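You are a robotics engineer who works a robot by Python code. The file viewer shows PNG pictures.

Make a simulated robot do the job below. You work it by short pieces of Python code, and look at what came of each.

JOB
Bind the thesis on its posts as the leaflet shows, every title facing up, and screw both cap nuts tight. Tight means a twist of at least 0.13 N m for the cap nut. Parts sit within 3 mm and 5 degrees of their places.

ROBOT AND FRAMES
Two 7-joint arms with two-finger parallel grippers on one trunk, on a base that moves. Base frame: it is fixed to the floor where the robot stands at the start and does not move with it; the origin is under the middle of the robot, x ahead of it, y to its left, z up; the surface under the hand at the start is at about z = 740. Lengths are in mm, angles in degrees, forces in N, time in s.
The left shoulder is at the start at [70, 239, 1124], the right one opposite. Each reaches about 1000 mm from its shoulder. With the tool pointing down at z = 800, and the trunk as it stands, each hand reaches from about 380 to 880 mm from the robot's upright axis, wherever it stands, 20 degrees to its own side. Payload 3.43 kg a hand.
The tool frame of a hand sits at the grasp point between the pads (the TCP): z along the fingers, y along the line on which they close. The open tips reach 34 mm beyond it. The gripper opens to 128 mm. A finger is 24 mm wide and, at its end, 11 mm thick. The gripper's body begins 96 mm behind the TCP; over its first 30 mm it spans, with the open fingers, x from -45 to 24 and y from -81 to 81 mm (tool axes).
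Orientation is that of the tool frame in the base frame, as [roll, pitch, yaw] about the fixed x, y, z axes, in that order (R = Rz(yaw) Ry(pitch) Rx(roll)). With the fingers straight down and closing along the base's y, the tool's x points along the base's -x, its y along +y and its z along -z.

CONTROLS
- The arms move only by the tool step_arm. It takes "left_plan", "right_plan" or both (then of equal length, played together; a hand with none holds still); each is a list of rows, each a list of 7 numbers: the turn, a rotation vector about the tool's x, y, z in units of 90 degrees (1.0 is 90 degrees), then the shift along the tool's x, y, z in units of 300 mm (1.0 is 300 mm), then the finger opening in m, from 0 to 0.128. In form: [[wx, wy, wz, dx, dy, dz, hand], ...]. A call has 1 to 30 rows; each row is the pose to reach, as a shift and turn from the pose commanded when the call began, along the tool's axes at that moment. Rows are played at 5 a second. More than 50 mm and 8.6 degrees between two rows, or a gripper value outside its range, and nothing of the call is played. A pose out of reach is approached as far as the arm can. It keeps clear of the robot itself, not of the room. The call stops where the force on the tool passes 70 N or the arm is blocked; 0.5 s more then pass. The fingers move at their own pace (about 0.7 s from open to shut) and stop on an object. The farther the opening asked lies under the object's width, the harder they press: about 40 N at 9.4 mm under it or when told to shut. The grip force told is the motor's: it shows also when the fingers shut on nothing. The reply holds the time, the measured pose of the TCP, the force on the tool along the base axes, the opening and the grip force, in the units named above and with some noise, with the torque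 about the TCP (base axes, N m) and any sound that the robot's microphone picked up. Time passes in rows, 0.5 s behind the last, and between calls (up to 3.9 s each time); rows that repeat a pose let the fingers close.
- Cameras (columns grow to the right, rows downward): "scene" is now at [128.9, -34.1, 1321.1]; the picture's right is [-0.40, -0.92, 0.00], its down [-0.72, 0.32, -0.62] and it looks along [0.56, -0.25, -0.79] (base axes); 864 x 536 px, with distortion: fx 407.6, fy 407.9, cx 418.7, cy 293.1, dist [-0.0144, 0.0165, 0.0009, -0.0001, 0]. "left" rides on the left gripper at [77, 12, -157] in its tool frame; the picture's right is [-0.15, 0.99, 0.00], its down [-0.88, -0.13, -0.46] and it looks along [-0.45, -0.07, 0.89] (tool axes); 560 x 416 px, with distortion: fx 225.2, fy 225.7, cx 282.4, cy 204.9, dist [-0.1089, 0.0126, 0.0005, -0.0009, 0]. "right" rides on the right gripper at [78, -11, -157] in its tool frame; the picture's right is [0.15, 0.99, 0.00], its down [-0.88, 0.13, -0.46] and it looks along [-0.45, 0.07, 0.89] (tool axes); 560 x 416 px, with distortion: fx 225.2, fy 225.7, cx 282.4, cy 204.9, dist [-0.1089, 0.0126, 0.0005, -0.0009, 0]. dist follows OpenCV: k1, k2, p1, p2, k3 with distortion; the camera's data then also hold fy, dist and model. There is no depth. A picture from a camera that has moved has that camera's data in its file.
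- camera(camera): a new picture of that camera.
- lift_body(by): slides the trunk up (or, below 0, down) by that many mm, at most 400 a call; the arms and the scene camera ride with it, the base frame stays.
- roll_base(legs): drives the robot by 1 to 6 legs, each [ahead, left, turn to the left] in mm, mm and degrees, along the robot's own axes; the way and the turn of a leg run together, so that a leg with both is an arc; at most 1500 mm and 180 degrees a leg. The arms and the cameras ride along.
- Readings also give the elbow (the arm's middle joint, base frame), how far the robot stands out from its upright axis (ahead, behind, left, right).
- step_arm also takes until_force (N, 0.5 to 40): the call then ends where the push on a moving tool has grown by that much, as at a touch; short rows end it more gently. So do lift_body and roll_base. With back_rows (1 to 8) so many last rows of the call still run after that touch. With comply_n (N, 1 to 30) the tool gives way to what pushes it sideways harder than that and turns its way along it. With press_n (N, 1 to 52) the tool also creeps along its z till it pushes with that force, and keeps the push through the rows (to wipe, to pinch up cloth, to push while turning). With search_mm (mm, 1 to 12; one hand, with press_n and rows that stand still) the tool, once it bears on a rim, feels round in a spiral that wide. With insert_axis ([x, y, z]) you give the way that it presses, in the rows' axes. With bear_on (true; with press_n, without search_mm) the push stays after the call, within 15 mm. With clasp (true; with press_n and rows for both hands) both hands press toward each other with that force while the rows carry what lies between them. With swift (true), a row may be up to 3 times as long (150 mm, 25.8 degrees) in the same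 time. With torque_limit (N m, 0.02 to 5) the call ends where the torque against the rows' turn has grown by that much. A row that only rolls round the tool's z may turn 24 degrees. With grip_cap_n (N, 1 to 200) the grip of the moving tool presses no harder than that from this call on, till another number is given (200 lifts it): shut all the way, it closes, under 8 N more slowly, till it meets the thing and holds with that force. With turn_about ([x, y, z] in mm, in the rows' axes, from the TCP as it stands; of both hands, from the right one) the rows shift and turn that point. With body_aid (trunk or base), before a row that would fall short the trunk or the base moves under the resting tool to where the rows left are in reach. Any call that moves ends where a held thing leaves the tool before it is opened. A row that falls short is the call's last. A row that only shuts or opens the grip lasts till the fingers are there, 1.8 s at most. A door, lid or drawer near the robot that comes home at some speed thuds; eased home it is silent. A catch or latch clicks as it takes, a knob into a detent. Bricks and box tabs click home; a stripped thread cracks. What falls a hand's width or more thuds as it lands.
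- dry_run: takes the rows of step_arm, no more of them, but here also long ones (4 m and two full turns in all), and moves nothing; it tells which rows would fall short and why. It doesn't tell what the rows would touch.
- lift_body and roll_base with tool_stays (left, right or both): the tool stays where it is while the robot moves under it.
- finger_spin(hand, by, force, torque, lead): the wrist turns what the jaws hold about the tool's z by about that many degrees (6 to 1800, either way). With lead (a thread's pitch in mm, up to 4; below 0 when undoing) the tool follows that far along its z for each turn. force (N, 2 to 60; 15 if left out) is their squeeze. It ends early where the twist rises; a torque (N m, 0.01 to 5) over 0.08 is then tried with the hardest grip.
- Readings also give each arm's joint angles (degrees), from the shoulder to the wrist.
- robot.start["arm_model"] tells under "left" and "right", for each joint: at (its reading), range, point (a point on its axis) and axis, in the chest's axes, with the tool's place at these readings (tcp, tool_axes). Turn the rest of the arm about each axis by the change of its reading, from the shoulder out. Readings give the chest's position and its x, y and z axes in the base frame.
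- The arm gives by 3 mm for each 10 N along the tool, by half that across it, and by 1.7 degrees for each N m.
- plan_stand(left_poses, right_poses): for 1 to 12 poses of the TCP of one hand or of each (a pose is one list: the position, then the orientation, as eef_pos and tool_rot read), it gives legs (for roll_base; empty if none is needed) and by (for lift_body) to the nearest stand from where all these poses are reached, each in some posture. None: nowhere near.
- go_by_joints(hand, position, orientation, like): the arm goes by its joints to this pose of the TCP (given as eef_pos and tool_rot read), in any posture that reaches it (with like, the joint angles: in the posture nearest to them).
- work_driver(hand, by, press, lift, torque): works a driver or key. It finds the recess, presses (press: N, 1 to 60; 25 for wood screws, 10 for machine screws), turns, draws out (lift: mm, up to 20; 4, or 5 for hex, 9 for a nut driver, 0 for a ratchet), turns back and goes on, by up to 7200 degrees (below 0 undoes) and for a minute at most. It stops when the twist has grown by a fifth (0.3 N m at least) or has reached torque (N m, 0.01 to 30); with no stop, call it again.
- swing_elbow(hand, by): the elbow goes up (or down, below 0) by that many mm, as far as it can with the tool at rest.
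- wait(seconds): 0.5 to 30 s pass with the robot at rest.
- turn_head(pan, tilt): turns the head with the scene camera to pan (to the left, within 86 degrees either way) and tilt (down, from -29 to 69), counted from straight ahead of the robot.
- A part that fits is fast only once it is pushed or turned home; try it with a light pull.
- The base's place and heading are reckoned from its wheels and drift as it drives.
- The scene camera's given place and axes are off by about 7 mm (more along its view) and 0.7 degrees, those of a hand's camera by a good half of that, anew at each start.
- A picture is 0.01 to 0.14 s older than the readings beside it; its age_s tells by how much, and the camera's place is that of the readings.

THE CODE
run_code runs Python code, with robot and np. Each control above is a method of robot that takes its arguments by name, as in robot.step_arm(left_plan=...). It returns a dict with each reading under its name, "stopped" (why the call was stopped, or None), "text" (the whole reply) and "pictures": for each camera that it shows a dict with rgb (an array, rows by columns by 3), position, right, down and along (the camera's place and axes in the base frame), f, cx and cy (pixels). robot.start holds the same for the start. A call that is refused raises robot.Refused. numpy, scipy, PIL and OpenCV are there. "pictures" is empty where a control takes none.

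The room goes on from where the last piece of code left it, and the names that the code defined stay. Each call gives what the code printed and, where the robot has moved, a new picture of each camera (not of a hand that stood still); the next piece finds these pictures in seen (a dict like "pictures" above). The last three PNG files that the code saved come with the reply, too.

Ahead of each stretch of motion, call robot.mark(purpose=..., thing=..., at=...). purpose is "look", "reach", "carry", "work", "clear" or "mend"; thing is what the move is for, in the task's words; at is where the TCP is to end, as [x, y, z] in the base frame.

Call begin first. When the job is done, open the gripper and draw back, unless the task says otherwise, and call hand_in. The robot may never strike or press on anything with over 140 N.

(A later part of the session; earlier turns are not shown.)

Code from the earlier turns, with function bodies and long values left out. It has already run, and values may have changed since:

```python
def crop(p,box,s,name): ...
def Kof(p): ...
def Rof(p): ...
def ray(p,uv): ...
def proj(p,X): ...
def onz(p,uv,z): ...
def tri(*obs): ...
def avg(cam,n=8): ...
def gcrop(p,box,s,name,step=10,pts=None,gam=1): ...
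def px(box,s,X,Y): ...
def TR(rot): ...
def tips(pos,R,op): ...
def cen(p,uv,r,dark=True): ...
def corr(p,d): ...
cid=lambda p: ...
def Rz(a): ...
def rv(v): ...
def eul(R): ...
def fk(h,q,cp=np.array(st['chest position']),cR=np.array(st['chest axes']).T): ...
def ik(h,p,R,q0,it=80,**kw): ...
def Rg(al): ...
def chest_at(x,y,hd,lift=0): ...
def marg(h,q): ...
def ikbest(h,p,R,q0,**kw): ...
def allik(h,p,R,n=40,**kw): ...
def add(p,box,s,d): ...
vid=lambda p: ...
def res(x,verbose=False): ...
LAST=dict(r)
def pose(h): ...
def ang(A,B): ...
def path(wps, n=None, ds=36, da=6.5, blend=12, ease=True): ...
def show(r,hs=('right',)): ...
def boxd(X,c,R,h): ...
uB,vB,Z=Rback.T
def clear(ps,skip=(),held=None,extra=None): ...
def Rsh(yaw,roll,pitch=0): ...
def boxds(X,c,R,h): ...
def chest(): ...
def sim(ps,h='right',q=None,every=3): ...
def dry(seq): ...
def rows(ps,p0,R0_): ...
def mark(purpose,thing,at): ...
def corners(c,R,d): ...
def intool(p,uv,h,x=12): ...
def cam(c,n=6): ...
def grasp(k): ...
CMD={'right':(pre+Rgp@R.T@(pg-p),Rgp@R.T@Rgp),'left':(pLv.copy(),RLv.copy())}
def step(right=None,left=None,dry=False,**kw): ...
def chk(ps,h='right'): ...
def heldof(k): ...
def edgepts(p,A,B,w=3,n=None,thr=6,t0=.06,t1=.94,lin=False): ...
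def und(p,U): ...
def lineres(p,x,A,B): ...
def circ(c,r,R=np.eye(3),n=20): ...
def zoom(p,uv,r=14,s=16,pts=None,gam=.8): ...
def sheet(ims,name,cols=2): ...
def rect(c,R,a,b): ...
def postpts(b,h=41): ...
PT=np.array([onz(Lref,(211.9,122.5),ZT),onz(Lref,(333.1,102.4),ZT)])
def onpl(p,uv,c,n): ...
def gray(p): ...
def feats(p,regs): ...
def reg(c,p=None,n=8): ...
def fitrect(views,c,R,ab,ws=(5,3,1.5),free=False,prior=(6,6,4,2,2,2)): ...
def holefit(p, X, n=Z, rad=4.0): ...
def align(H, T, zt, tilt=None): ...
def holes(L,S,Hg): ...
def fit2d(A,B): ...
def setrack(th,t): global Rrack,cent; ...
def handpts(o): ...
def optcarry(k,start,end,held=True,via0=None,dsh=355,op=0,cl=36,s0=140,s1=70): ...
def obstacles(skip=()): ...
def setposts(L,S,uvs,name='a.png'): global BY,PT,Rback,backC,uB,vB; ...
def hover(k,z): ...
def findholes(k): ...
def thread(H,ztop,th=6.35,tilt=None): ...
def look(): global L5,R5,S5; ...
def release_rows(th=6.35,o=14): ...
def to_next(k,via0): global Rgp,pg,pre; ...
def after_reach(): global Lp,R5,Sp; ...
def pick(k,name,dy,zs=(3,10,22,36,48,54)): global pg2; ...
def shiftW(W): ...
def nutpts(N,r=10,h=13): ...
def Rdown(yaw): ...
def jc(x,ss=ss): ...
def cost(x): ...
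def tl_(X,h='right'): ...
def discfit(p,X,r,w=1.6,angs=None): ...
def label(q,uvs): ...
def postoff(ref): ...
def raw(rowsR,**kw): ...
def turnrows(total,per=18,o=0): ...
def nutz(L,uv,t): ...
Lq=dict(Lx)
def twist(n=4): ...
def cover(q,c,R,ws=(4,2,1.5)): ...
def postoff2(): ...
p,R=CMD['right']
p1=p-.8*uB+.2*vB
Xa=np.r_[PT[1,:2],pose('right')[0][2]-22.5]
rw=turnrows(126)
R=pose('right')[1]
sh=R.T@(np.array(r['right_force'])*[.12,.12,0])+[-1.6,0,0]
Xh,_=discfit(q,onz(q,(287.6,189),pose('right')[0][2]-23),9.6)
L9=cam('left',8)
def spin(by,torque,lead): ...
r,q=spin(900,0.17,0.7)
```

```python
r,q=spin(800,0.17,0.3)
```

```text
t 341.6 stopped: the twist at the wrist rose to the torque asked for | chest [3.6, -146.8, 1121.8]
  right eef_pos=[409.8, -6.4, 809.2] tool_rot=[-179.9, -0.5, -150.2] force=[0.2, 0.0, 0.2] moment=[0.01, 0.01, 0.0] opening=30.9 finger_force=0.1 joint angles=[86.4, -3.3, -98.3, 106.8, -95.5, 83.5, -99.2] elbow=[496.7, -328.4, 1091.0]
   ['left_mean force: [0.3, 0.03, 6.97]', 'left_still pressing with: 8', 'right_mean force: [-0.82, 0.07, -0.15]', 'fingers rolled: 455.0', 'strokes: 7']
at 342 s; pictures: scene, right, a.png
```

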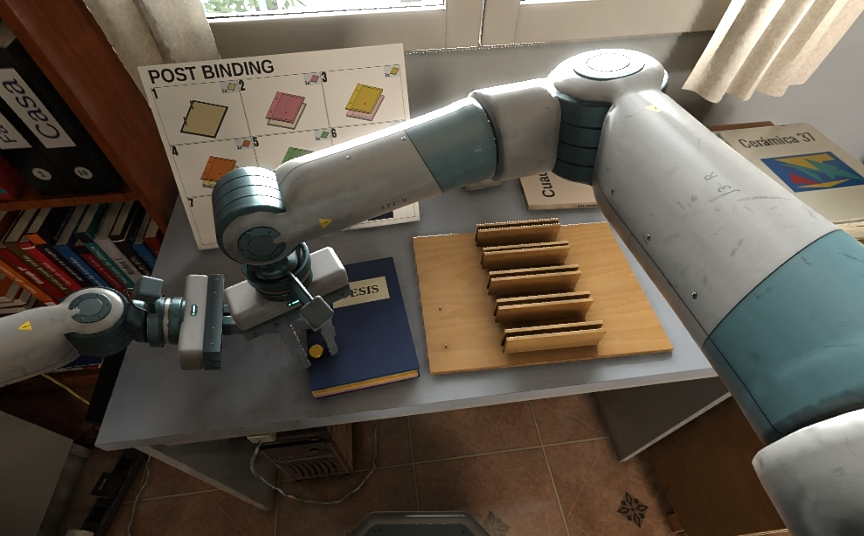

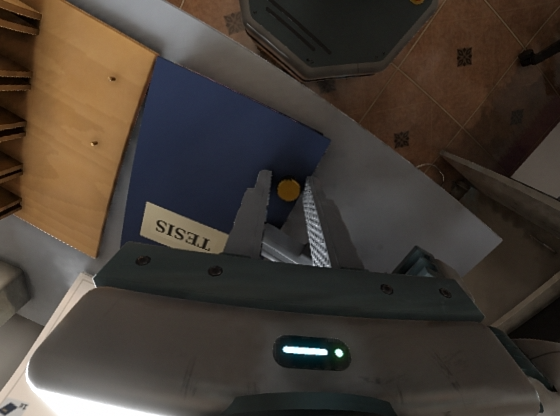

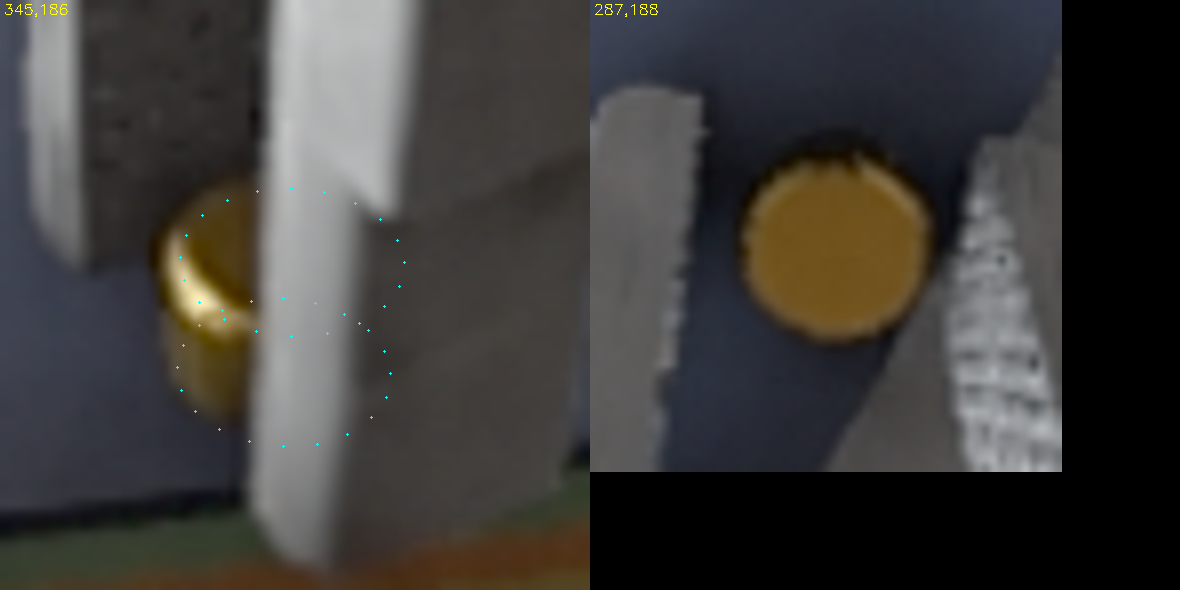

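```python
Xh,_=discfit(q,onz(q,(288.3,189.3),788),9.6); o=tl_(Xh); print(o)
sh=[float((o[0]-.1)/300),float((o[1]-.2)/300),-1/300]
r=raw([[0,0,0,*sh,.024],[0,0,0,*sh,0]])
r=raw(turnrows(36,per=4))
```

```text
[ 0.83  0.86 21.21]
t 342.3 stopped: None | chest [4.0, -146.8, 1121.8]
  right eef_pos=[409.3, -6.0, 809.3] tool_rot=[-179.9, -0.5, -150.2] force=[3.3, 0.6, 0.1] moment=[0.01, 0.03, 0.0] opening=18.9 finger_force=39.8 joint angles=[86.4, -3.3, -98.2, 106.8, -95.5, 83.5, -99.1] elbow=[499.0, -328.9, 1089.9]
   ['left_still pressing with: 8', "right joints allow a turn about the tool's z of: [280.0, -70.0]"]
t 344.7 stopped: None | chest [3.8, -147.1, 1121.8]
  right eef_pos=[408.1, -5.5, 809.8] tool_rot=[-179.7, -0.3, 174.1] force=[1.4, -2.5, 0.1] moment=[0.02, -0.05, 0.21] opening=18.9 finger_force=39.8 joint angles=[85.2, -3.2, -97.2, 106.9, -96.4, 85.0, -63.4] elbow=[494.4, -330.0, 1082.4]
   ['left_still pressing with: 8', "right joints allow a turn about the tool's z of: [240.0, -110.0]"]
at 345 s; pictures: scene, right
```

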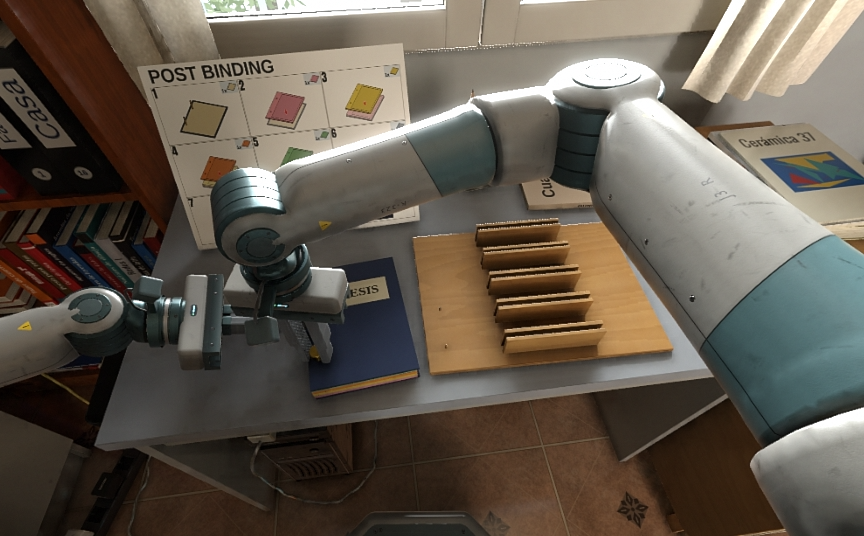

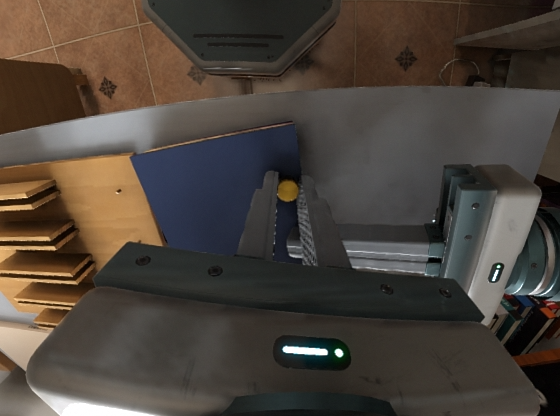

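```python
print(pose('left')); print(pose('right')); print(CMD); print(uB,vB,PT)
```

```text
(array([457.2,  30.9, 798.9]), array([[ 0.08, -0.97,  0.22],
       [-0.33, -0.23, -0.92],
       [ 0.94, -0.  , -0.34]]))
(array([408.1,  -5.5, 809.8]), array([[-0.99,  0.1 , -0.01],
       [ 0.1 ,  0.99, -0.  ],
       [ 0.01, -0.01, -1.  ]]))
{'right': (array([408.1,  -5.5, 809.8]), array([[-0.99,  0.1 , -0.01],
       [ 0.1 ,  0.99, -0.  ],
       [ 0.01, -0.01, -1.  ]])), 'left': (array([457.6,  31.7, 797.5]), array([[ 0.08, -0.97,  0.22],
       [-0.32, -0.23, -0.92],
       [ 0.94, -0.  , -0.33]]))}
[0.97 0.23 0.  ] [-0.23  0.97  0.  ] [[515.36  20.24 782.8 ]
 [407.83  -4.98 782.8 ]]
at 345 s; pictures: none, as the robot has not moved
```

```python
CMD['right']=pose('right'); CMD['left']=pose('left')
pr,Rr=CMD['right']; pl,Rl=CMD['left']
er=np.array([425,-190,930.]); el=pl+uB*0+vB*115+Z*85
psr=[(pr,Rr,34),(pr+Z*2,Rr,36)]+path([(pr+Z*2,Rr,36),(pr+Z*50,Rr,40),(pr+np.array([3,-40,95.]),Rr,55),(er,Rr,70)],n=10,blend=14)
psl=[(pl,Rl,0),(pl+Z*4,Rl,0)]+path([(pl+Z*4,Rl,0),(pl+Z*20+vB*8,Rl,0),(pl+Z*45+vB*50,Rl,5),(el,Rl,60)],n=10,blend=8)
print(chk(psr,'right'),chk(psl,'left'))
# hand to hand clearance on the way
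from scipy.spatial import cKDTree
print([round(cKDTree(a[0]+handpts(a[2])@a[1].T).query(b[0]+handpts(b[2])@b[1].T)[0].min()) for a,b in zip(psr,psl)])
ok=step(right=psr,left=psl,dry=True)
if ok:
    mark('clear','cap nut and thesis',er)
    r=step(right=psr,left=psl)
```

```text
(12, np.float64(31.6), np.float64(0.0)) (12, np.float64(17.7), np.float64(0.0))
[17, 17, 17, 21, 26, 46, 79, 118, 158, 200, 229, 242]
dry: every row is in reach
t 347.9 stopped: None | chest [3.8, -147.3, 1121.5]
  right eef_pos=[423.4, -188.9, 929.1] tool_rot=[180.0, -0.1, 173.9] force=[-0.7, 0.4, -0.2] moment=[0.04, -0.06, -0.03] opening=69.8 finger_force=0.0 joint angles=[94.5, 22.9, -86.8, 128.1, -83.7, 91.3, -68.4] elbow=[478.3, -523.8, 1154.2]
  left eef_pos=[432.1, 144.7, 882.0] tool_rot=[179.4, -69.8, -76.6] force=[0.6, 0.0, 0.3] moment=[0.03, -0.04, -0.02] opening=59.7 finger_force=0.0 joint angles=[28.7, 87.5, -54.4, 121.7, -23.2, 38.1, -97.6] elbow=[109.7, 520.8, 1088.3]
   ["left joints allow a turn about the tool's z of: [70.0, -270.0]", "right joints allow a turn about the tool's z of: [240.0, -100.0]"]
   meas-aim right [-1.6  1.1 -0.9] [ 0.28 -0.23 -0.2 ]
   meas-aim left [ 1.16  1.84 -1.9 ] [ 0.51  0.44 -0.65]
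at 348 s; pictures: scene, right, left
```

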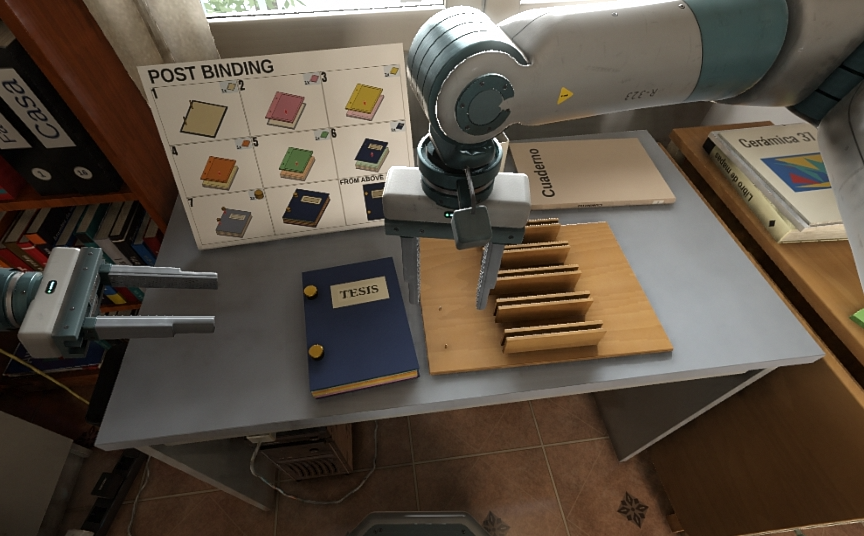

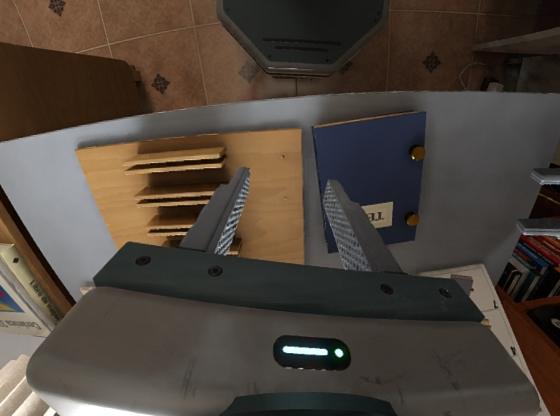

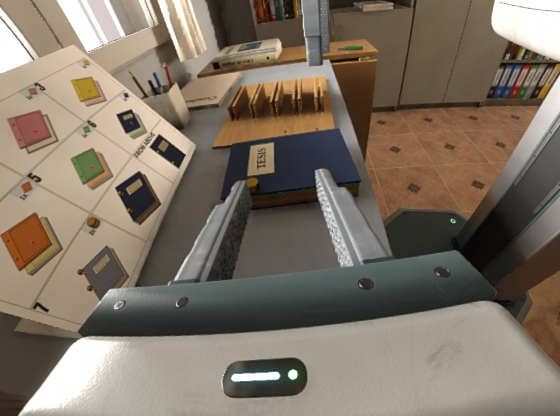

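```python
from PIL import Image
def avg(c,n=6):
    return np.mean([robot.camera(camera=c)['pictures'][c]['rgb'].astype(float) for _ in range(n)],0)
def crop(a,box,s,g=.6):
    im=Image.fromarray((255*(np.clip(a,0,255)/255)**g).astype(np.uint8)).crop(box)
    return im.resize((im.width*s,im.height*s),Image.BICUBIC)
crop(avg('scene'),(280,245,440,410),6).save('fin_scene.png')
crop(avg('left'),(210,120,375,220),6).save('fin_left.png')
crop(avg('right'),(300,100,445,260),6).save('fin_right.png')
```

```text
at 348 s; pictures: fin_scene.png, fin_left.png, fin_right.png
```

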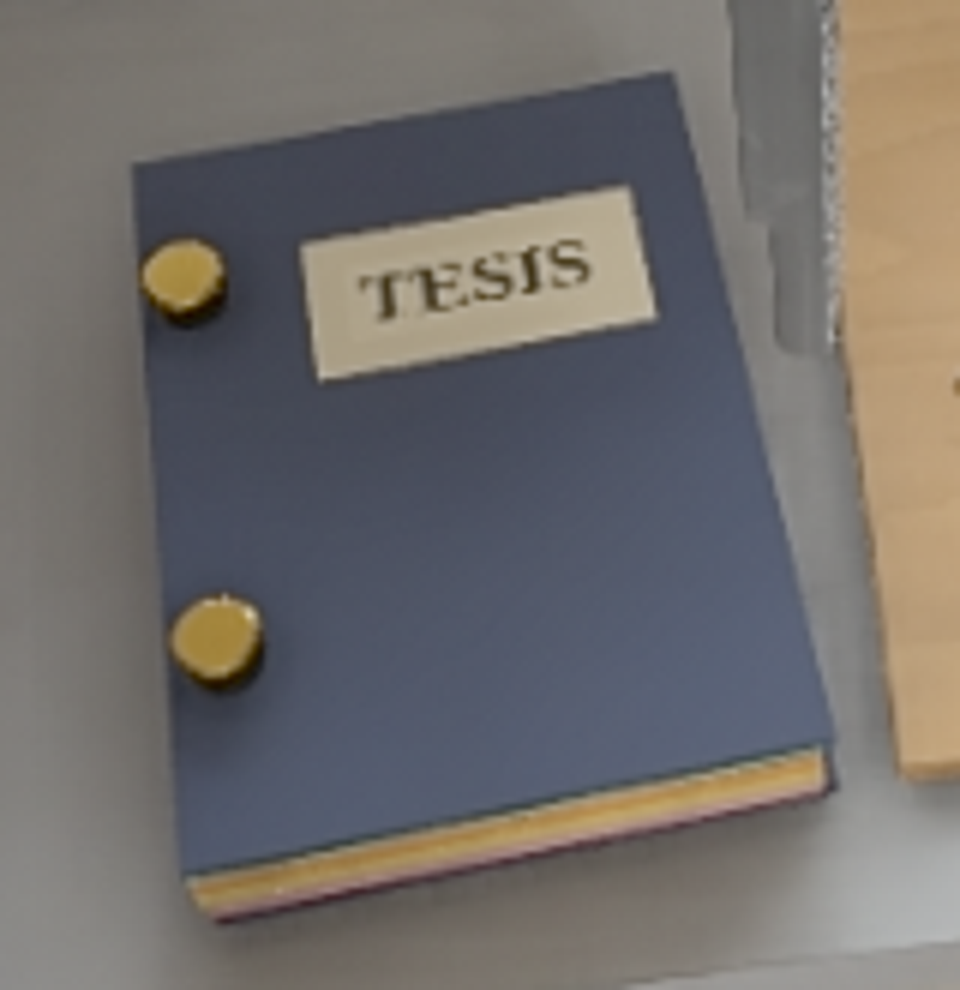

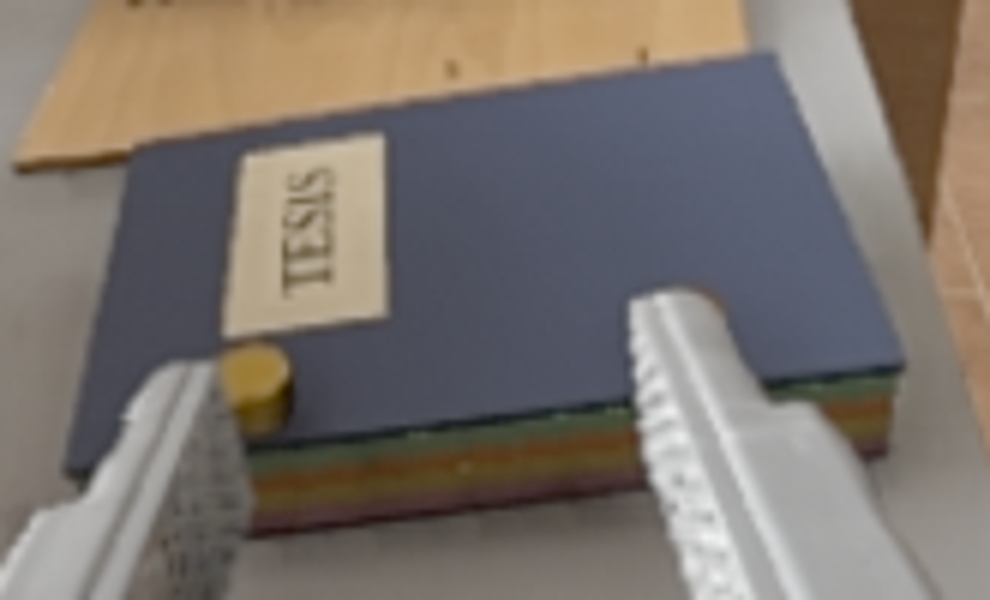

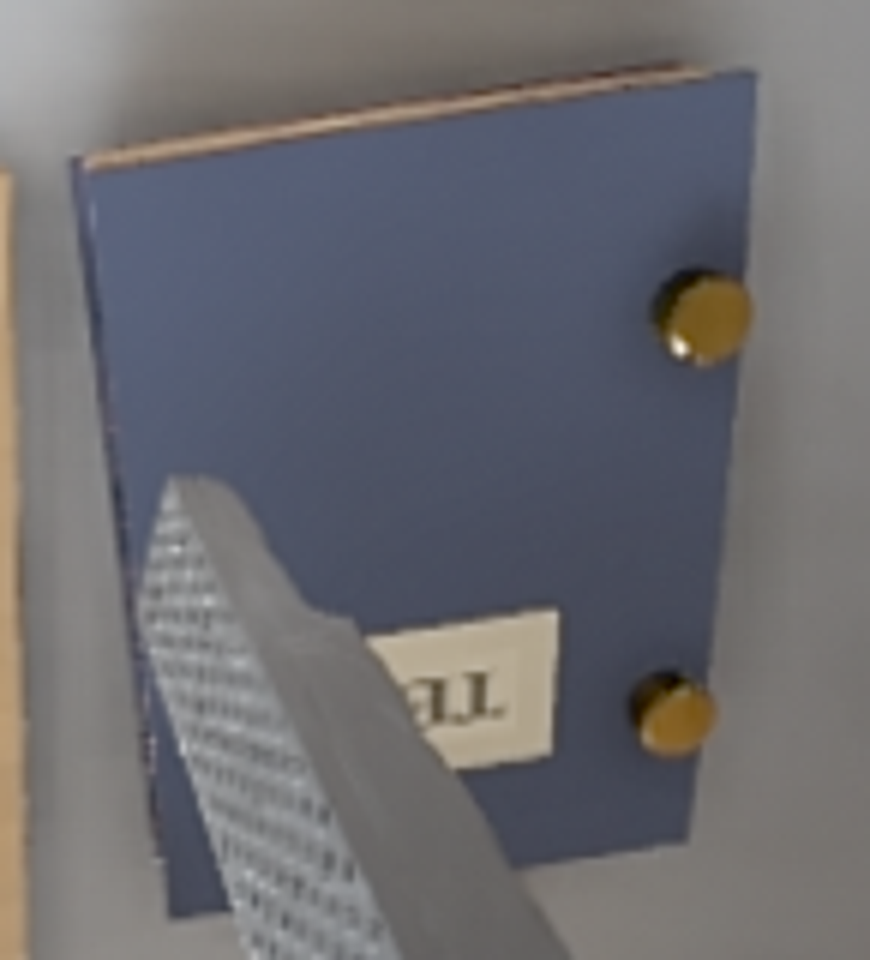

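```python
import cv2
S=robot.camera(camera='scene')['pictures']['scene']; Rr_=robot.camera(camera='right')['pictures']['right']
def ray_(p,uv):
    K=np.array([[p['f'],0,p['cx']],[0,p.get('fy',p['f']),p['cy']],[0,0,1.]])
    x,y=cv2.undistortPoints(np.array([[uv]],float),K,np.array(p['dist'],float))[0,0]
    d=x*np.array(p['right'])+y*np.array(p['down'])+np.array(p['along'])
    return np.array(p['position'],float),d/np.linalg.norm(d)
def tri_(a,b):
    a=(280+(a[0]+.5)/6-.5,245+(a[1]+.5)/6-.5); b=(300+(b[0]+.5)/6-.5,100+(b[1]+.5)/6-.5)
    A=np.zeros((3,3));B=np.zeros(3)
    for o,d in (ray_(S,a),ray_(Rr_,b)):
        M=np.eye(3)-np.outer(d,d);A+=M;B+=M@o
    return np.linalg.solve(A,B)
C=np.array([tri_(a,b) for a,b in (((133,163),(690,842)),((674,71),(170,918)),((833,738),(92,170)),((184,874),(757,71)))])
N=np.array([tri_((182,274),(677,719)),tri_((216,638),(708,320))])
co=np.linalg.lstsq(np.c_[C[:,:2],np.ones(4)],C[:,2],rcond=None)[0]
print(C); print(N); print('nut tops over the cover',N[:,2]-np.c_[N[:,:2],np.ones(2)]@co)
```

```text
[[ 565.25   50.28  775.85]
 [ 600.12 -101.52  773.1 ]
 [ 384.68 -148.36  786.49]
 [ 353.69    1.81  778.61]]
[[519.4   26.98 784.43]
 [409.83   0.88 786.53]]
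nut tops over the cover [9.16 7.05]
at 348 s; pictures: none, as the robot has not moved
```

Request:
hand_in()

```text
Handed in.
```

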